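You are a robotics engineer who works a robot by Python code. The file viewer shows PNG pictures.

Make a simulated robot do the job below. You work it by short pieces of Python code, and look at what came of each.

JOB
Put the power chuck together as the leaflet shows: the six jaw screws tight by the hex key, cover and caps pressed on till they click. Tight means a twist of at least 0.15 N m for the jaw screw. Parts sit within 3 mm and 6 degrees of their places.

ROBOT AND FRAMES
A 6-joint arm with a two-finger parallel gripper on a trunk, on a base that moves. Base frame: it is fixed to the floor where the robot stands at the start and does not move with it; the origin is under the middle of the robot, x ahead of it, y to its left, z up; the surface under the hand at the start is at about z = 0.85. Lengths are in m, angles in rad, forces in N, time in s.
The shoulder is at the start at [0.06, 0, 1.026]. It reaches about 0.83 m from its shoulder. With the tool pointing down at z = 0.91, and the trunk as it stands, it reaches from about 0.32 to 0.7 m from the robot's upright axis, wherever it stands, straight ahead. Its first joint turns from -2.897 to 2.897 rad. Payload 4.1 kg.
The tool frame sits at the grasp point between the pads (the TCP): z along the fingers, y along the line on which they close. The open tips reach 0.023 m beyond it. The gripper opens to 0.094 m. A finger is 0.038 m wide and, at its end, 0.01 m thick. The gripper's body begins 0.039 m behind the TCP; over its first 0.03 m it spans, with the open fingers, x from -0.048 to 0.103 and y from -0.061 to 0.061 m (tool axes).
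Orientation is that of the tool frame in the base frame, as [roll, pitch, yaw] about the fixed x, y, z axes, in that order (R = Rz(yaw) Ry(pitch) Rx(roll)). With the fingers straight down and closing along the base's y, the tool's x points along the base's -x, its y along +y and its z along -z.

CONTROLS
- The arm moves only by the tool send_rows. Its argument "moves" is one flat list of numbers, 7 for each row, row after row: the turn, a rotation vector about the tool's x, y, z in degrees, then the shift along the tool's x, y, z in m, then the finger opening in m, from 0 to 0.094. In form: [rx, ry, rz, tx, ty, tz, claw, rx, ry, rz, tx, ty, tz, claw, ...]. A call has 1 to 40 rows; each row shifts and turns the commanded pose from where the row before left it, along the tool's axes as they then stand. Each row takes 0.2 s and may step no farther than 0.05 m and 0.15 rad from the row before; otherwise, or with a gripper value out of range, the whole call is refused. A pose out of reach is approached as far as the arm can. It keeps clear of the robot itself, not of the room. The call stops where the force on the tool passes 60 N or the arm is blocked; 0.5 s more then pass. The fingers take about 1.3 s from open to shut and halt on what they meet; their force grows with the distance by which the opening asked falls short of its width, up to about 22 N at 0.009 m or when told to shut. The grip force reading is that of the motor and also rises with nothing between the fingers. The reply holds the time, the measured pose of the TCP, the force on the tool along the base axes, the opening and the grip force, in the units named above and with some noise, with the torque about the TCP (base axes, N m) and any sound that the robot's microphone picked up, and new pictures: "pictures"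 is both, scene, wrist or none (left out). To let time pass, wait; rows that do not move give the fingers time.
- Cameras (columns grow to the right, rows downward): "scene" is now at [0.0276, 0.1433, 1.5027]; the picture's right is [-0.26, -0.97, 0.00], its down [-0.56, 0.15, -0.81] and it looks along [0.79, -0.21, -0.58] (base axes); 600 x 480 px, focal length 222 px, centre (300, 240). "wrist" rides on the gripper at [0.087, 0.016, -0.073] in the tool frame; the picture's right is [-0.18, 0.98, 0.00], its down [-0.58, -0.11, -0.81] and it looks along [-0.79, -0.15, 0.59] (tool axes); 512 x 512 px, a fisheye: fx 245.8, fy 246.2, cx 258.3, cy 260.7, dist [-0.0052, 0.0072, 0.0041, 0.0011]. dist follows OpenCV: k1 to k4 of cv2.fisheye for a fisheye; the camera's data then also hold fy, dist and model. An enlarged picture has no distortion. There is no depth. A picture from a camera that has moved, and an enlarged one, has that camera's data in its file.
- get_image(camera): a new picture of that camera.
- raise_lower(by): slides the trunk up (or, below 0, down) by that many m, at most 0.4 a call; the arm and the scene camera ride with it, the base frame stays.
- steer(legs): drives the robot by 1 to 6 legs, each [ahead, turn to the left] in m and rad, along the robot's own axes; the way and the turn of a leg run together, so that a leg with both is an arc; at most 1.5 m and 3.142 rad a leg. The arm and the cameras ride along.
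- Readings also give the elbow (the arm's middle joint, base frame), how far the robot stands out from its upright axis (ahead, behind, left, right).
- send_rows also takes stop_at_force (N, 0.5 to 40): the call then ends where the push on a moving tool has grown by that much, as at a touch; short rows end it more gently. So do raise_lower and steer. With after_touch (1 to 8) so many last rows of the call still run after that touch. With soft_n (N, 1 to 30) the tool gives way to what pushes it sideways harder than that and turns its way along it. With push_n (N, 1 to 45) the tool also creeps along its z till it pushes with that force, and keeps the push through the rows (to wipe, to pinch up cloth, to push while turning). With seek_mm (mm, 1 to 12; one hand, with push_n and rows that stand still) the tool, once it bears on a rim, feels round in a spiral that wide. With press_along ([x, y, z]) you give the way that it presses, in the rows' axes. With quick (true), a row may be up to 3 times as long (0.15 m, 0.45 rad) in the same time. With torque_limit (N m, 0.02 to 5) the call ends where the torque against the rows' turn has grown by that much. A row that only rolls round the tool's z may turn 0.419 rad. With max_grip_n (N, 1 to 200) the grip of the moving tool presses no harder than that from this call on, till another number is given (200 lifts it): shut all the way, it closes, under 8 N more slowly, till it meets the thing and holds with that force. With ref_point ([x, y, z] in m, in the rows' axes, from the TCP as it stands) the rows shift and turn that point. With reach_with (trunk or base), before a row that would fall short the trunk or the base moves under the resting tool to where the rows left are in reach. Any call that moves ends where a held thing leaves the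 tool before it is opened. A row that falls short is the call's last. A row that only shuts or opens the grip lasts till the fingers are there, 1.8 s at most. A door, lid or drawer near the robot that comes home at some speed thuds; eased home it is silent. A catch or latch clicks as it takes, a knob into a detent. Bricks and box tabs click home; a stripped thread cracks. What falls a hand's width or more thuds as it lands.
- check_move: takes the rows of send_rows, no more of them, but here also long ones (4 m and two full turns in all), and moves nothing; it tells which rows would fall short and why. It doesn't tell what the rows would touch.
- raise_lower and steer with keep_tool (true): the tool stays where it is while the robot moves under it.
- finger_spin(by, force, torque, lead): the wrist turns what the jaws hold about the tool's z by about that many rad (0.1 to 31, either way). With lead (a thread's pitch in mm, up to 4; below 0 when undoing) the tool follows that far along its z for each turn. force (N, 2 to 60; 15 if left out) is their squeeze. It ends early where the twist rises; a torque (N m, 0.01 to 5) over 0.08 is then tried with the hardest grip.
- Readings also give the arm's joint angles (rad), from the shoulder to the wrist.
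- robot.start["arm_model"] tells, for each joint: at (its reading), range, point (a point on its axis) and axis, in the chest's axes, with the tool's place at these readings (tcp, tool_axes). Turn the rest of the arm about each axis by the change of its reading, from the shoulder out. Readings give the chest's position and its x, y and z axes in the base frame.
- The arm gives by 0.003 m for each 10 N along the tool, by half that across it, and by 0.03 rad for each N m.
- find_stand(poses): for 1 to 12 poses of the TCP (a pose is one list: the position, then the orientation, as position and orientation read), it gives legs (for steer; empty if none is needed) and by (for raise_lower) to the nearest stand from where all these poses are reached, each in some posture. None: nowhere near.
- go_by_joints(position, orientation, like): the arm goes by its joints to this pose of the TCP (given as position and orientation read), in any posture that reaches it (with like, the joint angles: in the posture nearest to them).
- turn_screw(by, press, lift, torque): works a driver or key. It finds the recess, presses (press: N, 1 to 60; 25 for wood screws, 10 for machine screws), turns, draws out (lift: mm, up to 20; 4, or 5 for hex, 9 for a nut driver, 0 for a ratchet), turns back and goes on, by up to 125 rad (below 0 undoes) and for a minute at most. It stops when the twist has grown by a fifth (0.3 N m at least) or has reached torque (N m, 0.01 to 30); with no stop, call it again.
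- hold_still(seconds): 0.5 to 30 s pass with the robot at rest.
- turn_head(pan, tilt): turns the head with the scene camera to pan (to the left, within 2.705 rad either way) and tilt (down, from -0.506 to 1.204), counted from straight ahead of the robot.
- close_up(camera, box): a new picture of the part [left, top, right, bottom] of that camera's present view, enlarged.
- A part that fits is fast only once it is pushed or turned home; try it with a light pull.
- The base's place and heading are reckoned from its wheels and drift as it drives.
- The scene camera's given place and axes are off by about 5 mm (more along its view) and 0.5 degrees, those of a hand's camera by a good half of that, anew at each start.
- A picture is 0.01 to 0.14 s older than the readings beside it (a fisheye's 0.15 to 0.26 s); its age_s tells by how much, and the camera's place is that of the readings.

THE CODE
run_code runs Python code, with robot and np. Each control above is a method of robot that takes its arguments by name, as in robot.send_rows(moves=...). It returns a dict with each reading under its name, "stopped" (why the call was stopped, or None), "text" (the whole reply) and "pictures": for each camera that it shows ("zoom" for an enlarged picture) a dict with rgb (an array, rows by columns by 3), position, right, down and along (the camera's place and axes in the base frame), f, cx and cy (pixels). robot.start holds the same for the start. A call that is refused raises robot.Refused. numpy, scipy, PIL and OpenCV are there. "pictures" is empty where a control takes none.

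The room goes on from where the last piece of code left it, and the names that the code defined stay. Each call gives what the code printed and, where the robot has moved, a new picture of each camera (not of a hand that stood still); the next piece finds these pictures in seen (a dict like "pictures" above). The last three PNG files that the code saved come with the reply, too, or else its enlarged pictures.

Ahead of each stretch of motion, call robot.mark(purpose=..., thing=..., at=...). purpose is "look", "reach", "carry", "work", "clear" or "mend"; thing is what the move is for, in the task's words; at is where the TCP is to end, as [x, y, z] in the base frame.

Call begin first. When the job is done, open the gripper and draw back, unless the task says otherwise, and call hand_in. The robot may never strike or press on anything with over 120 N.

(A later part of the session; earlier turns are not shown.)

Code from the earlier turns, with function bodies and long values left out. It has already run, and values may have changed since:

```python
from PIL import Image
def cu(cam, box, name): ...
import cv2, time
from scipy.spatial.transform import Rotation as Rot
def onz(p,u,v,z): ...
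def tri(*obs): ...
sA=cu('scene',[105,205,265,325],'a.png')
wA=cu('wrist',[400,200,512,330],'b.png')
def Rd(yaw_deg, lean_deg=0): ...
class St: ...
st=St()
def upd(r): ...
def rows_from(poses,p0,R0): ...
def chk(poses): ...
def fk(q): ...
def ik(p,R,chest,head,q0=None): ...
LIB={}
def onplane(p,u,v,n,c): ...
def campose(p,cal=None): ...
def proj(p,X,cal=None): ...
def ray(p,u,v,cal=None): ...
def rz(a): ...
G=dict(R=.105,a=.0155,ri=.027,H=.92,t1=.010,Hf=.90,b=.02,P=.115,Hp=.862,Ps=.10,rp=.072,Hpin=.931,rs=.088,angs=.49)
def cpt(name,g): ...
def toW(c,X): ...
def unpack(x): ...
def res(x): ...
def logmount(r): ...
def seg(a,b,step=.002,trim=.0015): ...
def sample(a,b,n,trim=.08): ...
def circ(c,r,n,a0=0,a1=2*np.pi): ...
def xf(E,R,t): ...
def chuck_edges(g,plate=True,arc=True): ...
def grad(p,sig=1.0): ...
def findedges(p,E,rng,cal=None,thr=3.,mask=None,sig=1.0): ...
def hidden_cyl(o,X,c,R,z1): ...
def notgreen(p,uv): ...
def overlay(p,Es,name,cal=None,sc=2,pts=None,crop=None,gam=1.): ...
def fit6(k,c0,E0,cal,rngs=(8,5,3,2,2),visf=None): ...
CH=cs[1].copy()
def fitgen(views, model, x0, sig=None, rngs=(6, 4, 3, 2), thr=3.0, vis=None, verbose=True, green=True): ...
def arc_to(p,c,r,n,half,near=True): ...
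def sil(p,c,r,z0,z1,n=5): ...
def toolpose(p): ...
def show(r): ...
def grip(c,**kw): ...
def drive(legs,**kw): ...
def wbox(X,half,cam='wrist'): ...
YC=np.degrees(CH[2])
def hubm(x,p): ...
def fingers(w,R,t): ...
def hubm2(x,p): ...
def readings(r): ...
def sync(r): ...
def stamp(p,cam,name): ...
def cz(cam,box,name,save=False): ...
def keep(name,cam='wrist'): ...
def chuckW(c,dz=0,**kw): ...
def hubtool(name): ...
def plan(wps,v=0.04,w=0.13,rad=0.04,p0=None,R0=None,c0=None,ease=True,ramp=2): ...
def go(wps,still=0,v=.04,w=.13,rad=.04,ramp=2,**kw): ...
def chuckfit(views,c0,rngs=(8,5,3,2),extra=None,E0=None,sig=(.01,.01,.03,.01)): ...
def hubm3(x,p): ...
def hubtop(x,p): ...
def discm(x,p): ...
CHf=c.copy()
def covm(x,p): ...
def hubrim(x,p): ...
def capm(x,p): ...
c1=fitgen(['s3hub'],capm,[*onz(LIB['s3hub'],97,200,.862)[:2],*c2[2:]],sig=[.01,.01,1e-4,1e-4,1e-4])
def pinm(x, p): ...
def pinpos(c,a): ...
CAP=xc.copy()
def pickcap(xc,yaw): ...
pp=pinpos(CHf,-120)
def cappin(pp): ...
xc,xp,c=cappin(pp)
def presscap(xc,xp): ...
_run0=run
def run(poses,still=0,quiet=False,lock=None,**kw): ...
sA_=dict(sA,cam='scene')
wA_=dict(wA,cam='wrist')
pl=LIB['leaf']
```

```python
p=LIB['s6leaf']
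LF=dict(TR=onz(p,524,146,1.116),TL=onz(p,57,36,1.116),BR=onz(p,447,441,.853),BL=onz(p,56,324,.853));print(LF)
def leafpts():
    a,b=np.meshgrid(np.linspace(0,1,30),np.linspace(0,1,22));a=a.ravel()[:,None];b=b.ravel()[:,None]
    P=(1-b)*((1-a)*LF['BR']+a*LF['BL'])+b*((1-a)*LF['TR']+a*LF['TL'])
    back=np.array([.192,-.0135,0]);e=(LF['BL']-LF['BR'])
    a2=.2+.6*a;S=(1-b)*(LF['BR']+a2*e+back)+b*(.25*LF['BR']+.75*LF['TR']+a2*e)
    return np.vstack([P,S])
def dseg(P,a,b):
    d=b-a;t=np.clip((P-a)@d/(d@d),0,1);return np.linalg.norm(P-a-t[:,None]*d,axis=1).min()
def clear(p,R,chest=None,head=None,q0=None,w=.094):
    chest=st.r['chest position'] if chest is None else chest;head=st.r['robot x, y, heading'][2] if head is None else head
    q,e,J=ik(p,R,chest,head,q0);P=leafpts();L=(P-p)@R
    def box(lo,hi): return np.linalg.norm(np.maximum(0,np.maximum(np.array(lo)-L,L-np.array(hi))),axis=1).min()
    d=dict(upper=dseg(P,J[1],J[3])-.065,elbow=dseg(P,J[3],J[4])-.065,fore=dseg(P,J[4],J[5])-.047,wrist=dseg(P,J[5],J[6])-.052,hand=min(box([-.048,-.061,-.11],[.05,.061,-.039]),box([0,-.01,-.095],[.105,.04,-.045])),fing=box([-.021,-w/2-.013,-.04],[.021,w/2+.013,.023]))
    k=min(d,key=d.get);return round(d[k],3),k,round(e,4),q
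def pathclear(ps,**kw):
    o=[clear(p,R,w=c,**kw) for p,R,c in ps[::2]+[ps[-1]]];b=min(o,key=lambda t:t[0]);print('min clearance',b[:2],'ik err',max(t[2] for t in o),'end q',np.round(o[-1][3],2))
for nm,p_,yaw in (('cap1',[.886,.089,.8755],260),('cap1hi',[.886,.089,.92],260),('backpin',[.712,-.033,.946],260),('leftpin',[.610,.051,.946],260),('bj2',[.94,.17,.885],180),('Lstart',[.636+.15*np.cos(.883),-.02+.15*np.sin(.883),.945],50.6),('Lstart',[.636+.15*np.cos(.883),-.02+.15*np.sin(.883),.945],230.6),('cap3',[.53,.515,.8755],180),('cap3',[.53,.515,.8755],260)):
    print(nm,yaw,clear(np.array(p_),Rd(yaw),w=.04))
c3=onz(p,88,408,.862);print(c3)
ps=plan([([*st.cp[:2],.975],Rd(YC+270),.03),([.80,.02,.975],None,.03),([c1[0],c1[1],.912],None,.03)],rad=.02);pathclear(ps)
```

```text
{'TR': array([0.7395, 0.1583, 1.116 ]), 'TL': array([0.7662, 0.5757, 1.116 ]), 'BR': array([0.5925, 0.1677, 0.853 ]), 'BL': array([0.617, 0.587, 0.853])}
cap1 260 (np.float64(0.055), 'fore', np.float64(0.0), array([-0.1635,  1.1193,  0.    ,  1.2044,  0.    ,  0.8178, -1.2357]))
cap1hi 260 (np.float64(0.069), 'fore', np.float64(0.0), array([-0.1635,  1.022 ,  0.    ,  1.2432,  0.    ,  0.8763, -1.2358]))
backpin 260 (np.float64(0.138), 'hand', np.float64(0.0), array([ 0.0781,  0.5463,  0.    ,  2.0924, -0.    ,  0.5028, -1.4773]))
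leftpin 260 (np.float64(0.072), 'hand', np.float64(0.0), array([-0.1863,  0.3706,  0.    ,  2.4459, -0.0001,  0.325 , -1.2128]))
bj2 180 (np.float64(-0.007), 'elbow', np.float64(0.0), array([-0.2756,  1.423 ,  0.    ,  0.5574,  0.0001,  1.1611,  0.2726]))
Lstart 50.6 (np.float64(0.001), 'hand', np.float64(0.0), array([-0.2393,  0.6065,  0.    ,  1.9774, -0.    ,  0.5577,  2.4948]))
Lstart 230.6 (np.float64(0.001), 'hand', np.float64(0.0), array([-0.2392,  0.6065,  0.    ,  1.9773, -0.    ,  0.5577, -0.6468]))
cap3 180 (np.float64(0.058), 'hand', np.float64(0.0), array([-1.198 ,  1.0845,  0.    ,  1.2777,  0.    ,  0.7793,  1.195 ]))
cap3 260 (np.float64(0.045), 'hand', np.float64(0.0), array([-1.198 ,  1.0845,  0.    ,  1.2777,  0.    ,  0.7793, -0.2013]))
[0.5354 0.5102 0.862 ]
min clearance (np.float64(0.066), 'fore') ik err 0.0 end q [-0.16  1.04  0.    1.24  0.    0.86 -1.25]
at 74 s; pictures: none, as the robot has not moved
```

```python
robot.mark(purpose='clear',thing='red cap',at=[st.cp[0],st.cp[1],.975])
r=grip(.026,quiet=True)
robot.mark(purpose='reach',thing='red cap',at=[c1[0],c1[1],.8755])
r=go([([*st.cp[:2],.975],Rd(YC+270),.03),([.80,.02,.975],None,.03),([c1[0]-.001,c1[1],.912],None,.03)],rad=.02,still=2)
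def findcap(c0):
    p=cz('wrist',wbox([c0[0],c0[1],.857],43),'w13')
    xc=fitgen(['w13'],capm,[c0[0],c0[1],.862,CAP[3],CAP[4]],rngs=(40,24,12,6,3),sig=[.02,.02,.0005,.0002,.0003]);overlay(p,capm(xc,p),'o2');return xc
xc=findcap(c1);keep('W15')
assert abs(xc[3]-CAP[3])<.0004 and np.linalg.norm(xc[:2]-c1[:2])<.006
cz('wrist',[215,200,345,300],'w15bj')
pickcap(xc,YC+270)
pp=pinpos(CHf,0)
robot.mark(purpose='carry',thing='red cap',at=[*pp,.946])
r=go([([*st.cp[:2],.90],),([.80,.03,.975],),([pp[0]+.012,pp[1]+.01,.975],),([*pp,.966],)],v=.035,rad=.03,ramp=2,still=2)
xc,xp,c=cappin(pp)
```

```text
t 77.4 p [0.8856 0.0886 0.9119] yaw 260.58 z-axis [-0.0013 -0.     -1.    ] F [-0.7, -0.4, 0.4] T [0.03, 0.0, 0.0] w 0.0299 gf 0.1  
   > mean force: [0.09, -0.19, 0.39]
   cam-cmd [ 1.  -0.5  0.3] tcp-cmd [ 1.2 -1.1 -0.6] deg [-0.    0.08 -0.01] q [-0.161, 1.038, 0.0, 1.239, -0.002, 0.866, -1.246] chest z 1.153
fit [0.8863 0.0904 0.862  0.0075 0.0119] [38] med px 0.19
t 80.3 p [0.8859 0.0905 0.875 ] yaw 260.75 z-axis [ 0.0049 -0.0003 -1.    ] F [0.6, 0.3, 0.3] T [0.01, 0.0, 0.02] w 0.0141 gf 22.3  
   > mean force: [0.62, -0.07, -0.2]
   cam-cmd [-0.6  0.9 -1.2] tcp-cmd [-0.4 -0.3 -0.1] deg [-0.01 -0.2   0.11] q [-0.164, 1.117, 0.0, 1.211, -0.002, 0.808, -1.243] chest z 1.153
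t 82.8 p [ 0.7114 -0.0314  0.9672] yaw 260.77 z-axis [ 0.0023 -0.0008 -1.    ] F [0.8, -0.3, 0.4] T [-0.02, -0.02, 0.01] w 0.0141 gf 21.8  
   > mean force: [0.2, 0.17, -0.38]
   cam-cmd [-2.6  1.8  2.6] tcp-cmd [-1.3  2.   3. ] deg [-0.04 -0.05  0.13] q [0.075, 0.485, 0.0, 2.103, -0.002, 0.553, -1.484] chest z 1.153
fit [ 0.7109 -0.0334  0.9545  0.0074  0.0111] [19] med px 0.1
fit [ 0.6367 -0.0203 -0.1631 -0.0009] [135] med px 0.25
fit [ 0.712  -0.0322  0.9268  0.0032  0.9188] [34] med px 0.3
pin-cap [1.1275 1.2226] pin vs chuck [-0.2501  0.5584]
at 83 s; pictures: scene, wrist, o2.png, o1.png
```

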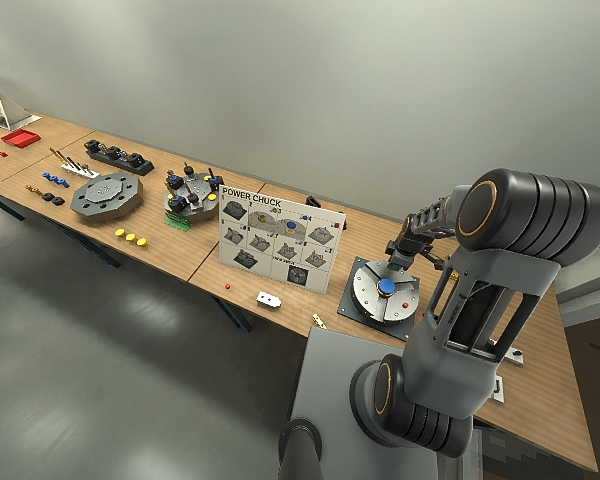

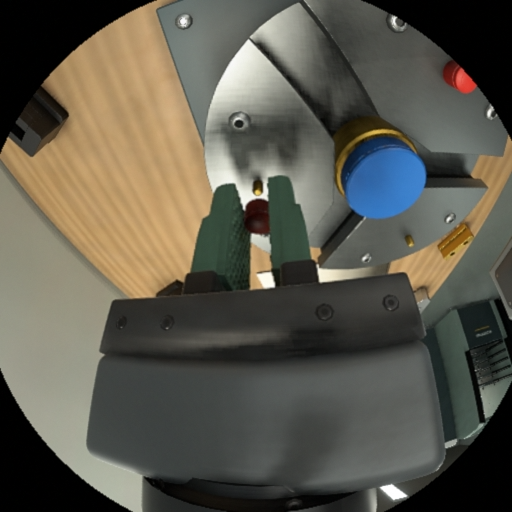

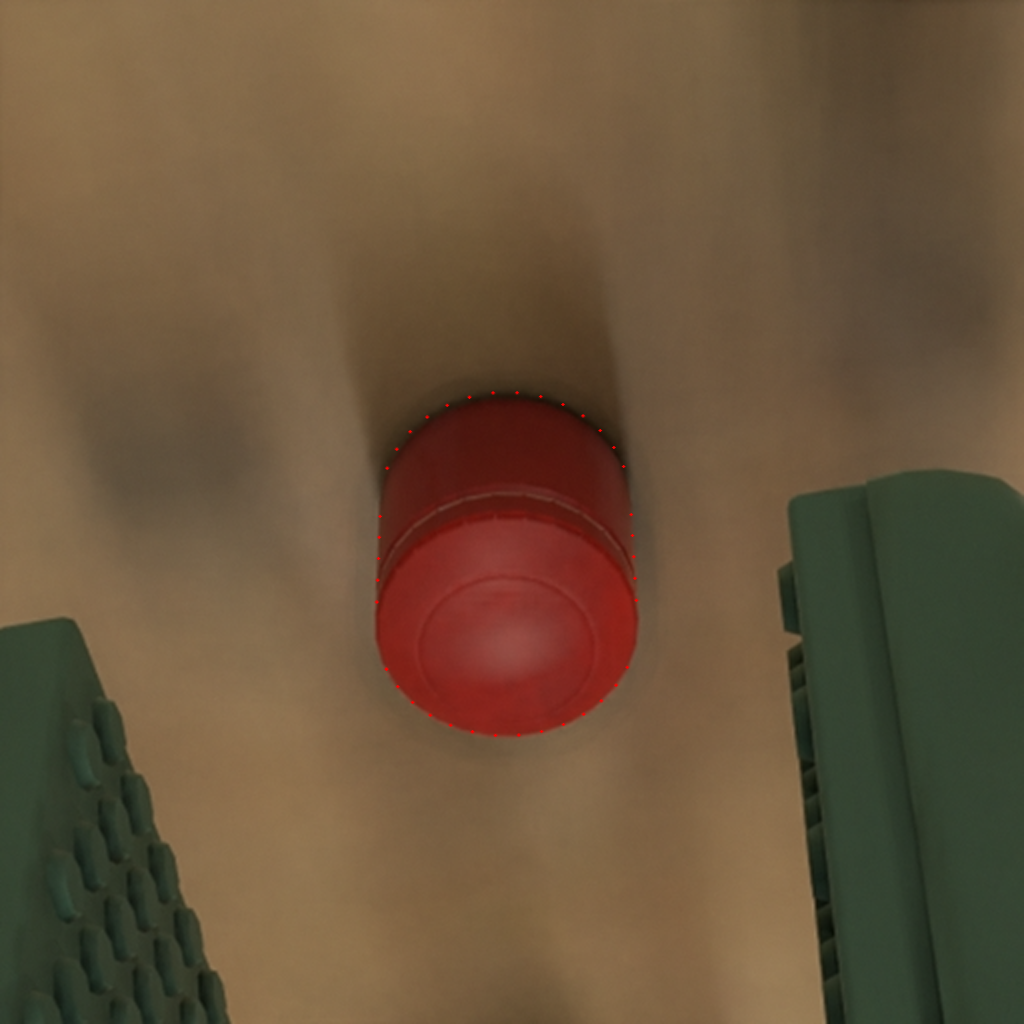

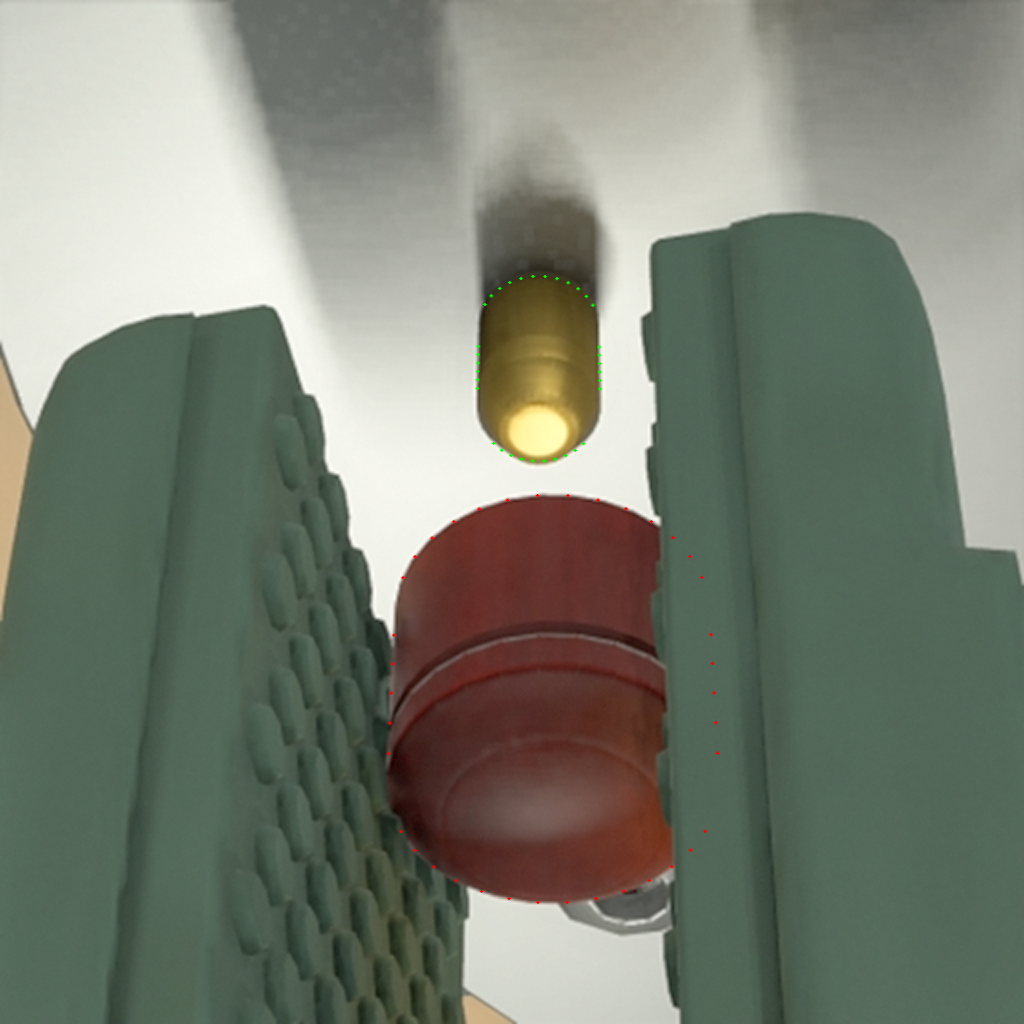

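```python
r=presscap(xc,xp)
ps=plan([([*st.cp[:2],.98],Rd(YC+270),.03),([.578,.11,.985],None,.03),([.54,.28,.97],None,.03),([c3[0],c3[1],.912],None,.03)],rad=.03,c0=.026);pathclear(ps);chk(ps)
```

```text
t 93.2 p [ 0.7119 -0.0302  0.944 ] yaw 260.53 z-axis [-0.      0.0053 -1.    ] F [-1.0, -0.9, 0.0] T [-0.01, 0.0, 0.07] w 0.0141 gf 21.7 STOP: stopped in row 3: it sank and bears again, or is held from two sides; the commanded pose is now the measured one
   > mean force: [-2.32, -0.14, 7.2]
   > the tool went since the first touch: [-0.0005, -0.0002, -0.0013]
   > heard: snap
   cam-cmd [ -1.1  -0.6 -10.4] tcp-cmd [-0.2  0.6 -8.7] deg [ 0.32  0.1  -0.15] q [0.077, 0.55, 0.0, 2.093, 0.007, 0.503, -1.489] chest z 1.1528
fit [ 0.7118 -0.0309  0.9305  0.0074  0.0117] [22] med px 0.2
min clearance (np.float64(0.036), 'hand') ik err 0.0 end q [-1.19  1.    0.    1.32  0.    0.82 -0.22]
every row is in reach
at 93 s; pictures: scene, wrist, o1.png
```

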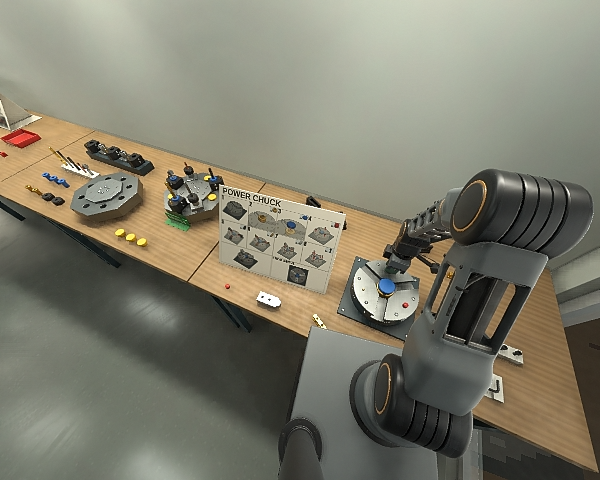

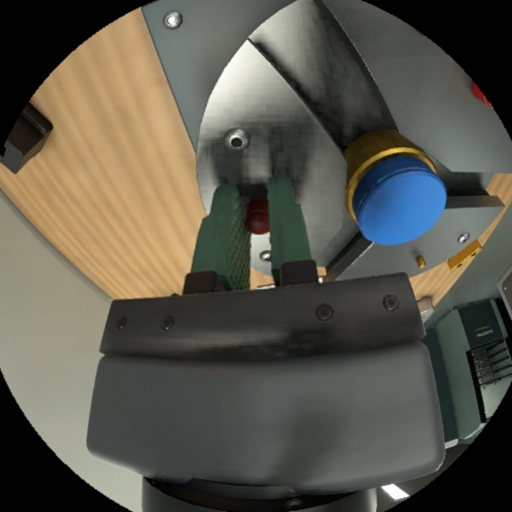

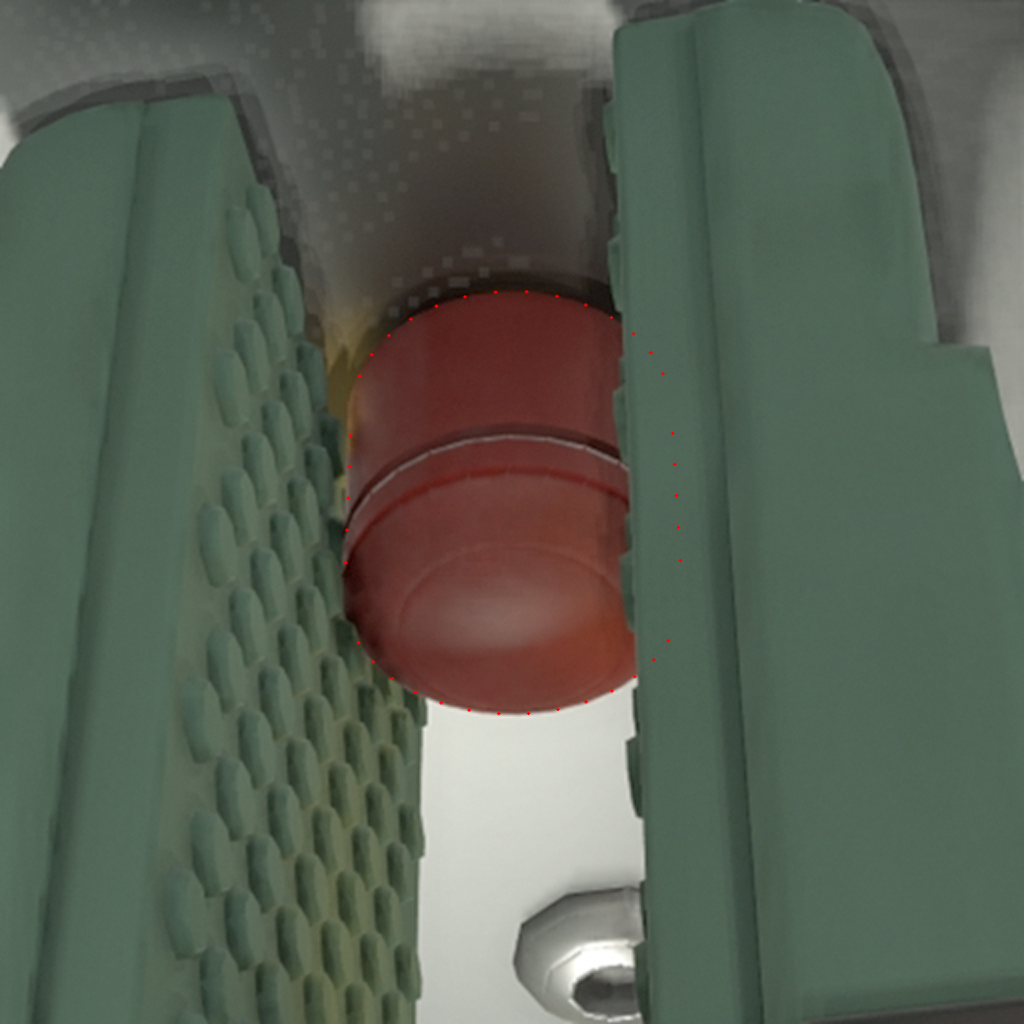

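```python
robot.mark(purpose='clear',thing='red cap',at=[st.cp[0],st.cp[1],.98])
r=grip(.026,quiet=True)
robot.mark(purpose='reach',thing='red cap',at=[c3[0],c3[1],.8755])
r=go([([*st.cp[:2],.98],Rd(YC+270),.03),([.578,.10,.985],None,.03),([.535,.28,.97],None,.03),([c3[0],c3[1],.912],None,.03)],rad=.03,still=2)
xc=findcap(c3);keep('W16')
```

```text
t 98.1 p [0.5355 0.5096 0.9122] yaw 260.53 z-axis [-0.0011 -0.0019 -1.    ] F [0.4, -0.5, -0.9] T [0.01, -0.01, 0.0] w 0.0301 gf 0.0  
   > mean force: [0.09, 0.32, -0.1]
   cam-cmd [-0.3 -0.6  0.5] tcp-cmd [ 0.4 -1.2  0.1] deg [-0.11  0.06 -0.06] q [-1.182, 0.995, 0.0, 1.326, 0.0, 0.822, -0.225] chest z 1.153
fit [0.5338 0.512  0.862  0.0074 0.0114] [38] med px 0.25
at 98 s; pictures: scene, wrist, o2.png
```

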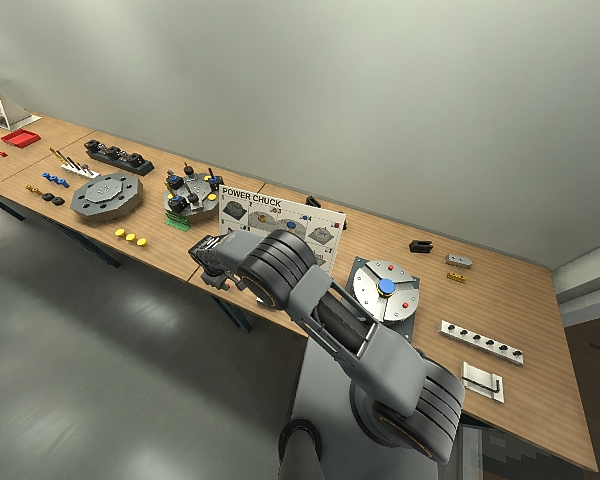

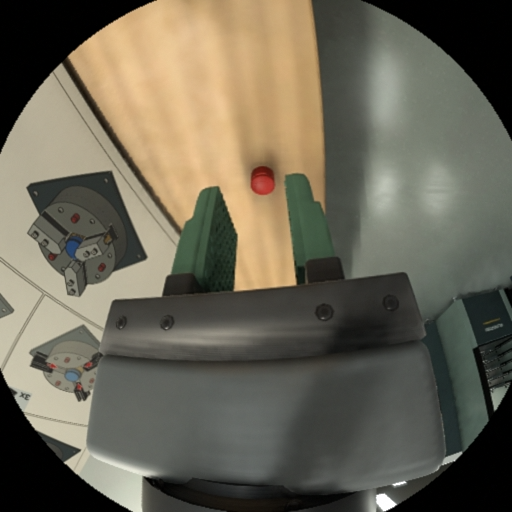

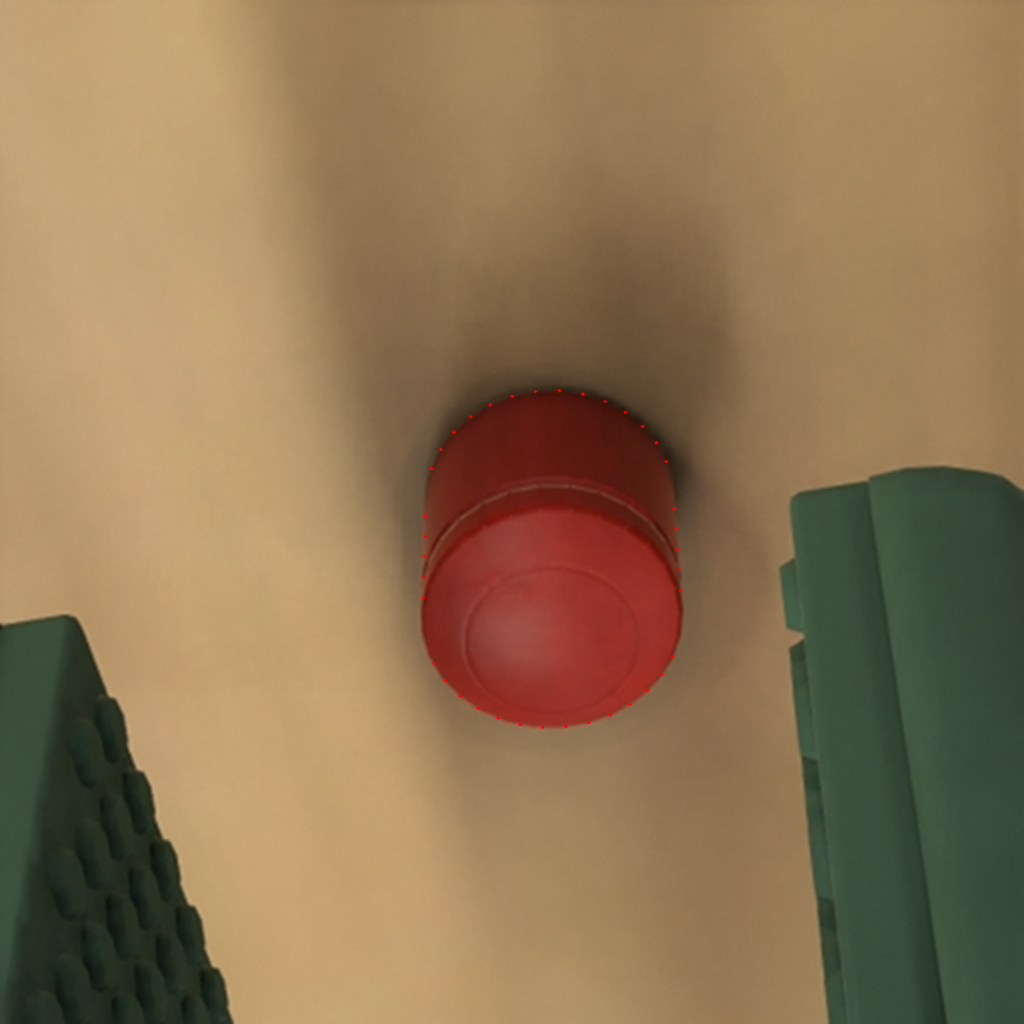

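```python
cz('wrist',[20,165,150,300],'leafW',True)
pickcap(xc,YC+270)
pp=pinpos(CHf,120)
robot.mark(purpose='carry',thing='red cap',at=[*pp,.946])
r=go([([*st.cp[:2],.90],),([.532,.44,.935],),([.54,.25,.965],),([.59,.09,.975],),([*pp,.966],)],v=.04,rad=.03,ramp=2,still=2)
xc,xp,c=cappin(pp)
```

```text
t 101.1 p [0.5339 0.5122 0.8752] yaw 260.58 z-axis [-0.0001  0.0008 -1.    ] F [0.4, 1.7, -0.4] T [-0.03, 0.01, 0.0] w 0.014 gf 22.1  
   > mean force: [0.2, 0.55, 0.3]
   cam-cmd [-0.2 -0.  -0.8] tcp-cmd [ 0.4  0.7 -0.4] deg [ 0.03  0.   -0.01] q [-1.185, 1.082, 0.0, 1.286, 0.003, 0.773, -0.223] chest z 1.153
t 104.7 p [0.61   0.0521 0.9654] yaw 260.63 z-axis [-0.0014  0.0018 -1.    ] F [0.3, 0.1, 0.8] T [0.01, 0.01, -0.03] w 0.014 gf 22.0  
   > mean force: [0.11, -0.29, -0.02]
   cam-cmd [-0.4 -0.7 -1. ] tcp-cmd [ 0.6  0.3 -1. ] deg [0.08 0.08 0.04] q [-0.187, 0.302, 0.0, 2.449, 0.002, 0.394, -1.222] chest z 1.153
fit [0.6096 0.0518 0.953  0.0074 0.0111] [18] med px 0.03
fit [ 0.6359 -0.0196 -0.1623 -0.0002] [160] med px 0.24
fit [0.6096 0.052  0.9275 0.0032 0.9195] [33] med px 0.23
pin-cap [-0.0048  0.185 ] pin vs chuck [ 0.7877 -0.064 ]
at 105 s; pictures: scene, wrist, leafW.png, o1.png
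```

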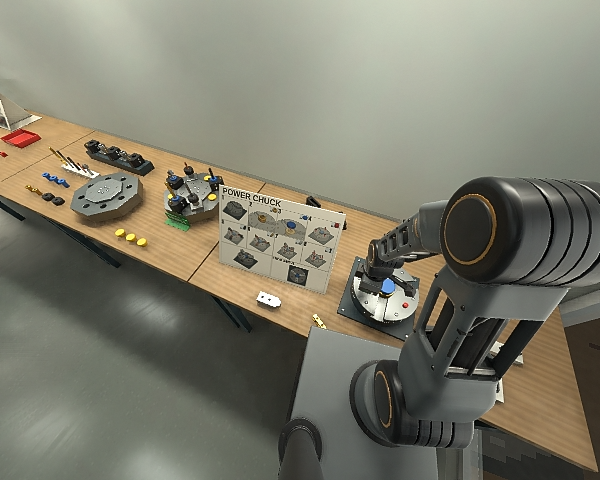

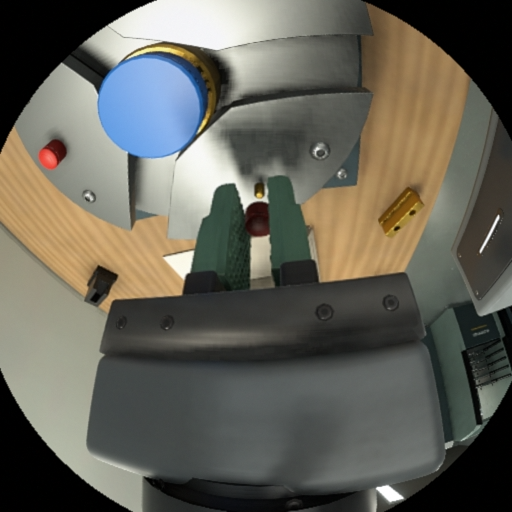

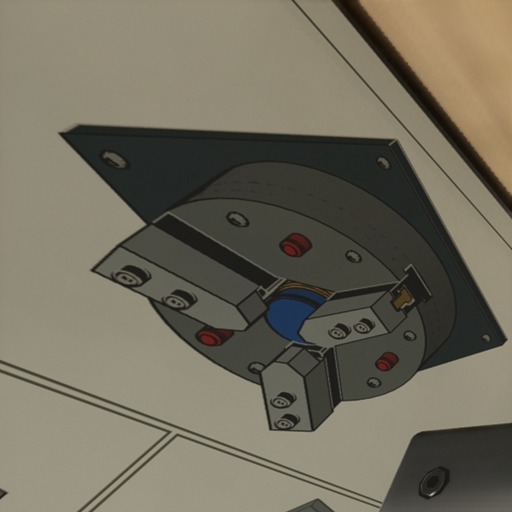

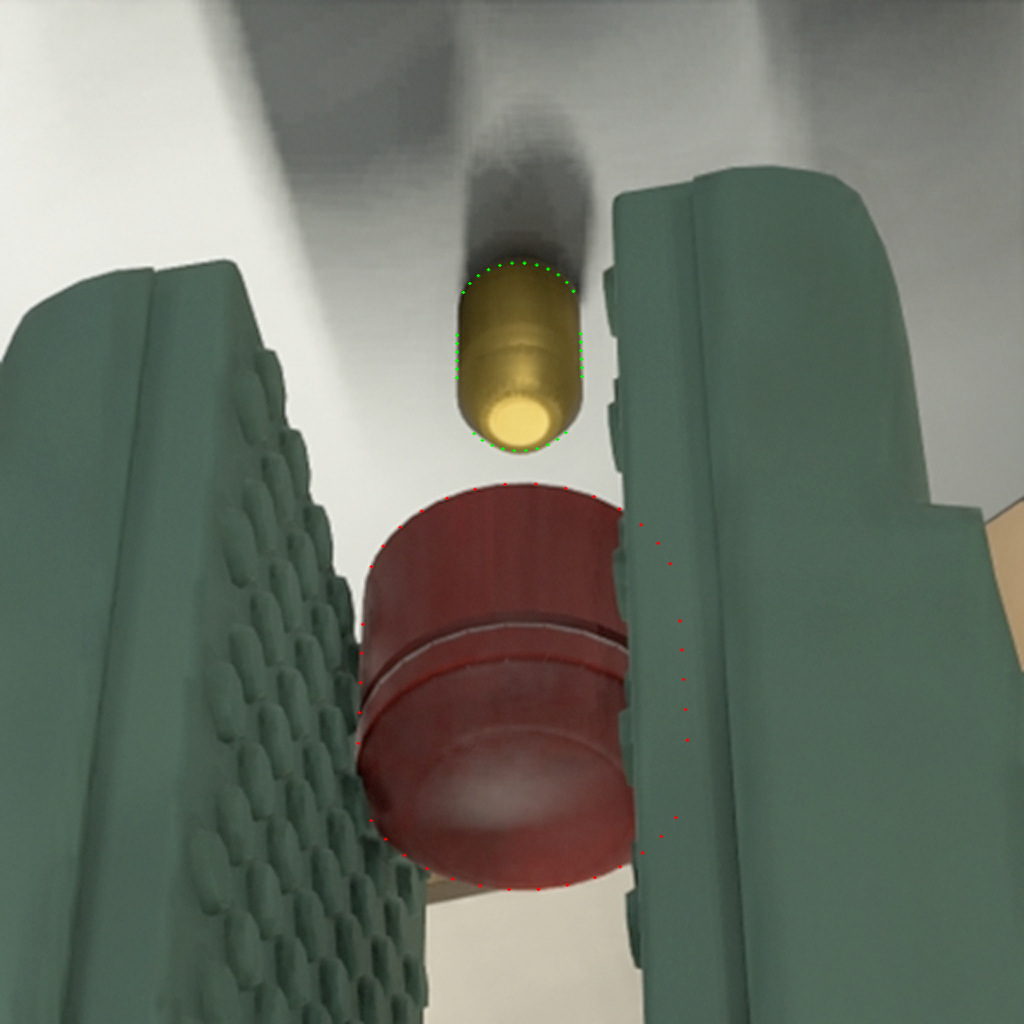

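```python
cz('wrist',[270,10,400,130],'w17slot')
r=presscap(xc,xp)
cz('scene',[400,230,442,264],'s7bj')
def big(name,crop,sc=4,gam=.5,out=None):
    p=LIB[name];im=(255*(p['rgb'][crop[1]:crop[3],crop[0]:crop[2]]/255.)**gam).astype(np.uint8)
    Image.fromarray(cv2.resize(im,None,fx=sc,fy=sc,interpolation=cv2.INTER_CUBIC)).save((out or name)+'.png')
big('w2hub',(70,50,370,310),3,.45,'o2');big('s3parts',(60,10,260,130),5,.45,'o3')
```

```text
t 108.9 p [0.6099 0.0527 0.9446] yaw 260.60 z-axis [ 0.0006  0.0008 -1.    ] F [0.2, 1.0, 0.7] T [-0.02, -0.02, 0.0] w 0.014 gf 22.0 STOP: stopped in row 3: it sank and bears again, or is held from two sides; the commanded pose is now the measured one
   > mean force: [-0.96, -1.05, 5.57]
   > the tool went since the first touch: [-0.0001, -0.0004, -0.001]
   > heard: snap
   cam-cmd [-0.1 -0.3 -8.5] tcp-cmd [-0.   1.1 -9.3] deg [-0.   -0.06 -0.  ] q [-0.185, 0.375, 0.0, 2.445, 0.002, 0.325, -1.225] chest z 1.1528
fit [0.6095 0.0519 0.9327 0.0074 0.0111] [18] med px 0.04
at 109 s; pictures: scene, wrist, o1.png, o2.png, o3.png
```

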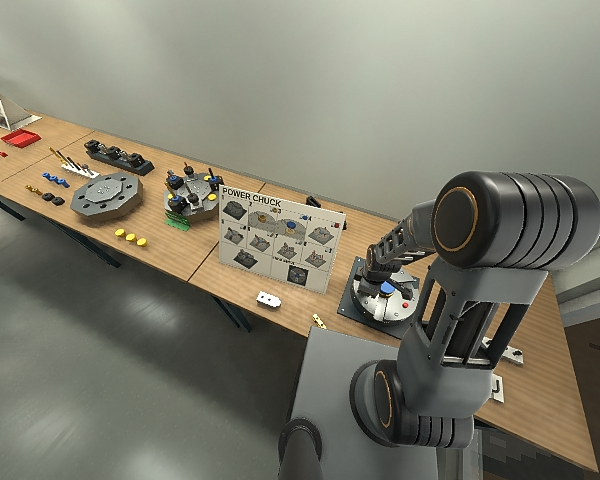

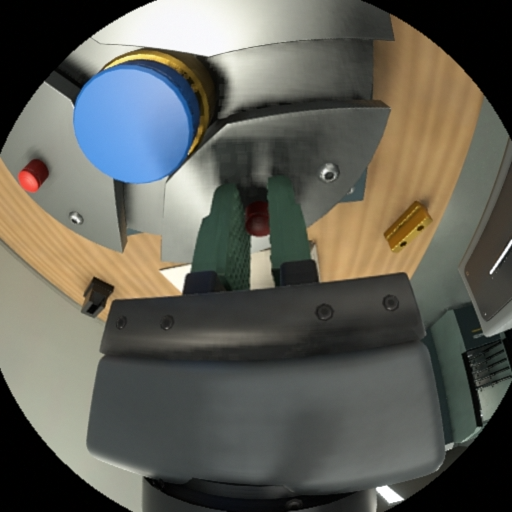

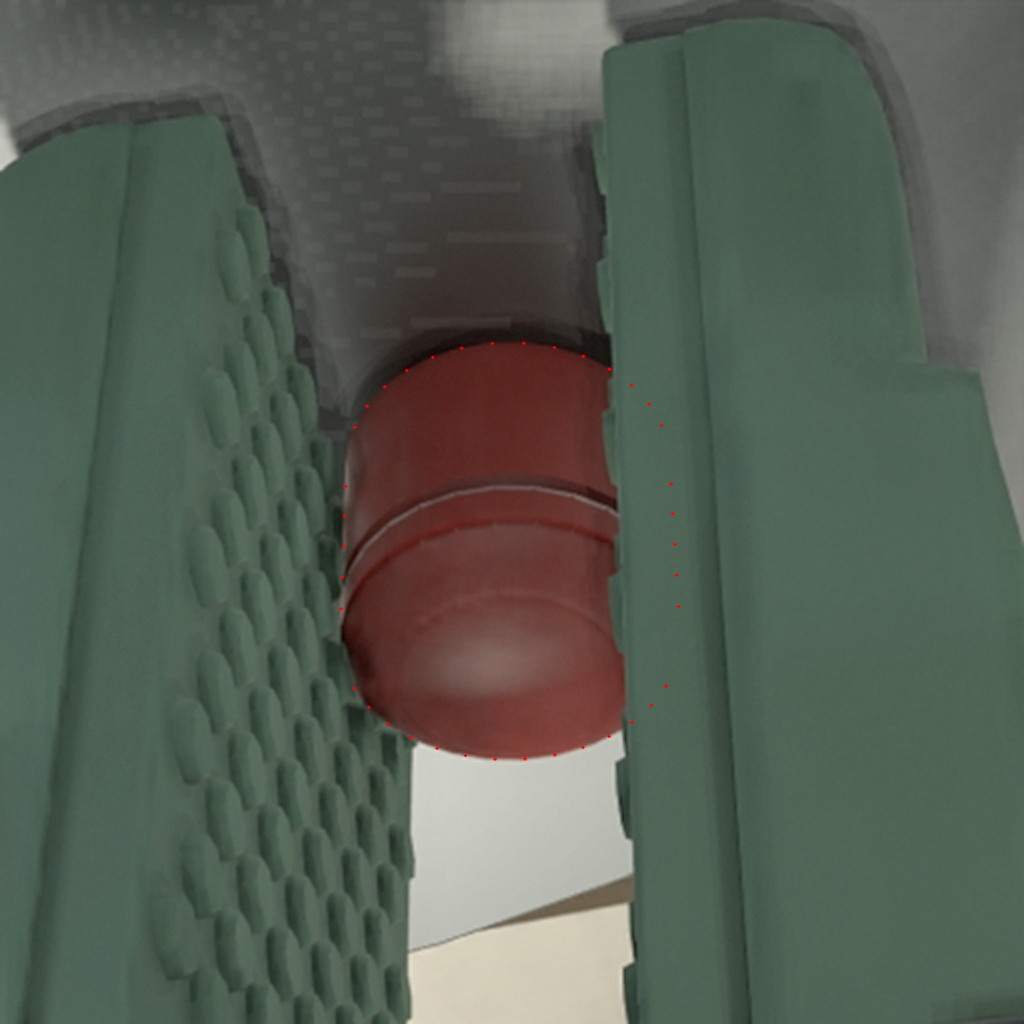

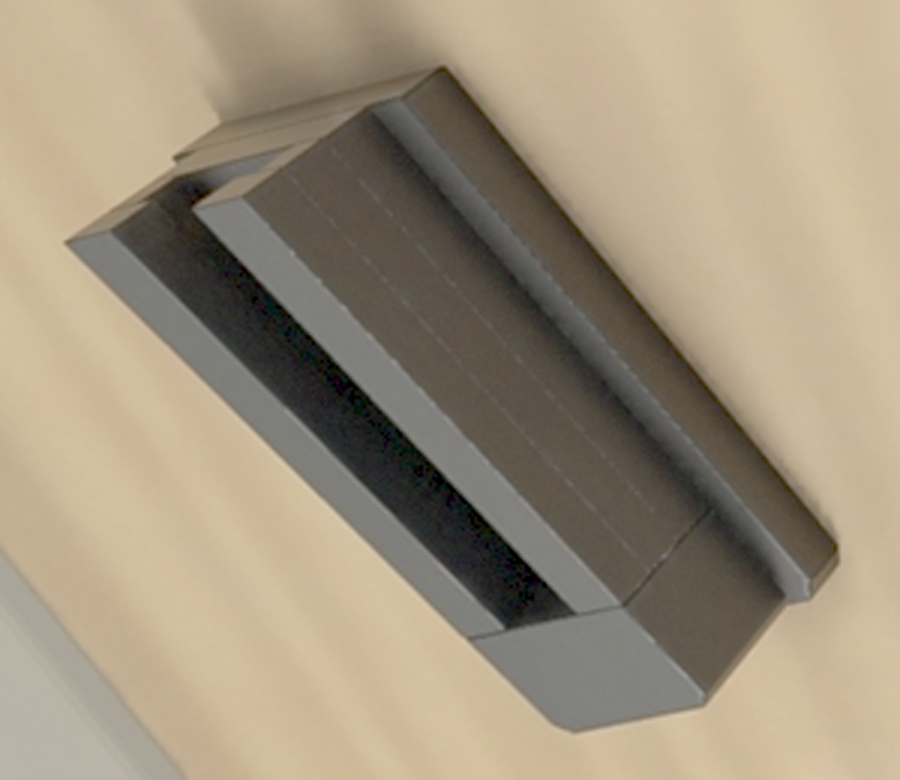

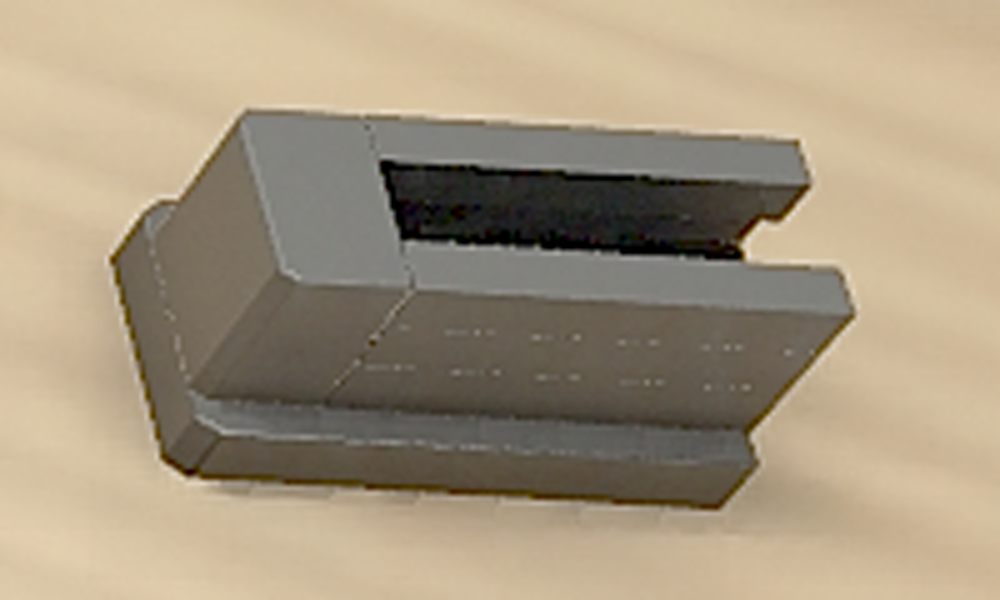

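```python
w,s_=LIB['w2hub'],LIB['s3parts']
W_=lambda u,v:(w,70+u/3,50+v/3);S_=lambda u,v:(s_,60+u/5,10+v/5)
pts={n:tri(W_(*a),S_(*b)) for n,(a,b) in dict(rearfar=((66,243),(800,142)),rearnear=((244,196),(855,314)),slotfar=((110,231),(812,186)),slotnear=((194,208),(840,268)),endnear=((624,605),(413,289)),flange=((403,98),(757,462)),bottom=((444,68),(718,508)),flin=((371,105),(747,432))).items()}
for k,v in pts.items(): print(k,v)
def rayboxes(o,X,boxes,eps=.0003):
    d=o-X;hid=np.zeros(len(X),bool)
    for lo,hi in boxes:
        lo=np.array(lo)+eps;hi=np.array(hi)-eps
        with np.errstate(divide='ignore',invalid='ignore'):
            t0=(lo-X)/d;t1=(hi-X)/d
        a=np.nanmax(np.minimum(t0,t1),1);b=np.nanmin(np.maximum(t0,t1),1);hid|=(b>np.maximum(a,0))&(a<1)
    return hid
BJ=dict(L=.072,a=.014,b=.020,h1=.012,H=.038,s=.0065,Ls=.056,sb=.010,z1=.020,z2=.030,ch=.002)
def bj_edges(g):
    L,a,b,h1,H,s,Ls=[g[k] for k in ('L','a','b','h1','H','s','Ls')];E=[]
    for k in (1,-1):
        E+=[sample([0,k*a,H],[-L+.004,k*a,H],24,.04),sample([0,k*s,H],[-Ls,k*s,H],18,.05),sample([0,k*s,H],[0,k*a,H],5,.2),sample([0,k*a,H],[0,k*a,h1],10),
            sample([0,k*b,h1],[-L+.004,k*b,h1],18,.05),sample([0,k*b,0],[-L+.004,k*b,0],18,.05),sample([0,k*b,0],[0,k*b,h1],4,.2),sample([0,k*a,h1],[0,k*b,h1],3,.25),
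            sample([0,k*s,H],[0,k*s,g['z2']],3,.2),sample([0,k*g['sb'],g['z1']],[0,k*g['sb'],g['z2']],4,.2),sample([0,k*s,g['z2']],[0,k*g['sb'],g['z2']],2,.3)]
    E+=[sample([-L,-a+.002,H],[-L,a-.002,H],12),sample([-Ls,-s,H],[-Ls,s,H],6,.15),sample([0,-b,0],[0,b,0],12),sample([-L,-b+.003,0],[-L,b-.003,0],10),sample([0,-g['sb'],g['z1']],[0,g['sb'],g['z1']],8)]
    return np.vstack(E)
def bj_boxes(g):
    L,a,b,h1,H,s,Ls,sb,z1,z2=[g[k] for k in ('L','a','b','h1','H','s','Ls','sb','z1','z2')]
    return [([-L,-b,0],[0,b,h1]),([-L,-a,0],[0,a,z1]),([-L,-a,0],[-Ls,a,H]),([-L,sb,0],[0,a,H]),([-L,-a,0],[0,-sb,H]),([-L,s,z2],[0,a,H]),([-L,-a,z2],[0,-s,H])]
def pose6(x): return Rot.from_euler('xyz',[x[4],x[5],x[3]]).as_matrix(),np.array(x[:3])
def partfit(views,edges,boxes,g0,x0,free=(),sigp=(.01,.01,.0003,.1,.001,.001),sigd=.003,extra=None,**kw):
    def gg(x): return dict(g0,**dict(zip(free,x[6:])))
    def mdl(x,p): return xf(edges(gg(x)),*pose6(x))
    def vis(x,p,E):
        R,t=pose6(x);o=campose(p)[0];m=~rayboxes((o-t)@R,(E[:,:3]-t)@R,boxes(gg(x)))
        if p['cam']=='wrist':
            d=(E[:,:3]-o)@p['tR'];m&=(-d[:,0]/d[:,2]<1.55)&(d[:,2]>0)
        return m if extra is None else m&extra(x,p,E)
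    x=fitgen(views,mdl,np.r_[x0[:6],[g0[k] for k in free]],sig=np.r_[sigp,[sigd]*len(free)],vis=vis,**kw)
    if free: print({k:round(float(v)*1e3,2) for k,v in zip(free,x[6:])})
    return x[:6],gg(x)
def partE(p,edges,boxes,g,x):
    R,t=pose6(x);E=edges(g);o=campose(p)[0];return xf(E[~rayboxes((o-t)@R,E[:,:3],boxes(g))],R,t)
rear=(pts['rearfar'][0]+pts['rearnear'][0])/2;d=pts['rearnear'][0]-pts['endnear'][0]
BJ['H']=rear[2]-.85
bj1,BJ=partfit(['w2hub','s3parts','s3hub'],bj_edges,bj_boxes,BJ,[rear[0],rear[1],.85,np.arctan2(d[1],d[0]),0,0],free=('L','a','b','h1','H','s','Ls'),thr=1.5,rngs=(8,5,3,2))
overlay(w,partE(w,bj_edges,bj_boxes,BJ,bj1),'o1',sc=3,gam=.45,crop=(70,50,370,310))
big('w17slot',(0,0,512,512),2,.5,'o2')
```

```text
rearfar (array([ 0.8969, -0.1989,  0.8901]), [3.0959813716522894e-05, 3.095981371623337e-05])
rearnear (array([ 0.8704, -0.2037,  0.8895]), [0.00011540004712538724, 0.00011540004712536261])
slotfar (array([ 0.8903, -0.2001,  0.8897]), [0.00011017841540313873, 0.00011017841540304795])
slotnear (array([ 0.8776, -0.2025,  0.8896]), [2.8672992159925858e-05, 2.8672992160088075e-05])
endnear (array([ 0.8603, -0.1486,  0.8896]), [5.305133122094696e-06, 5.305133122070104e-06])
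flange (array([ 0.8658, -0.2043,  0.861 ]), [0.00022596683933820283, 0.0002259668393384956])
bottom (array([ 0.8657, -0.2043,  0.8505]), [0.00015106057583031288, 0.00015106057583055173])
flin (array([ 0.8707, -0.2035,  0.8609]), [0.00010346015544983751, 0.0001034601554497446])
fit [ 0.884  -0.2013  0.8505 -1.3902 -0.      0.      0.0728  0.0139  0.0189  0.0106  0.0394  0.0063  0.056 ] [211, 181, 180] med px 0.23
{'L': 72.8, 'a': 13.91, 'b': 18.93, 'h1': 10.64, 'H': 39.35, 's': 6.28, 'Ls': 56.01}
at 109 s; pictures: o1.png, o2.png
```

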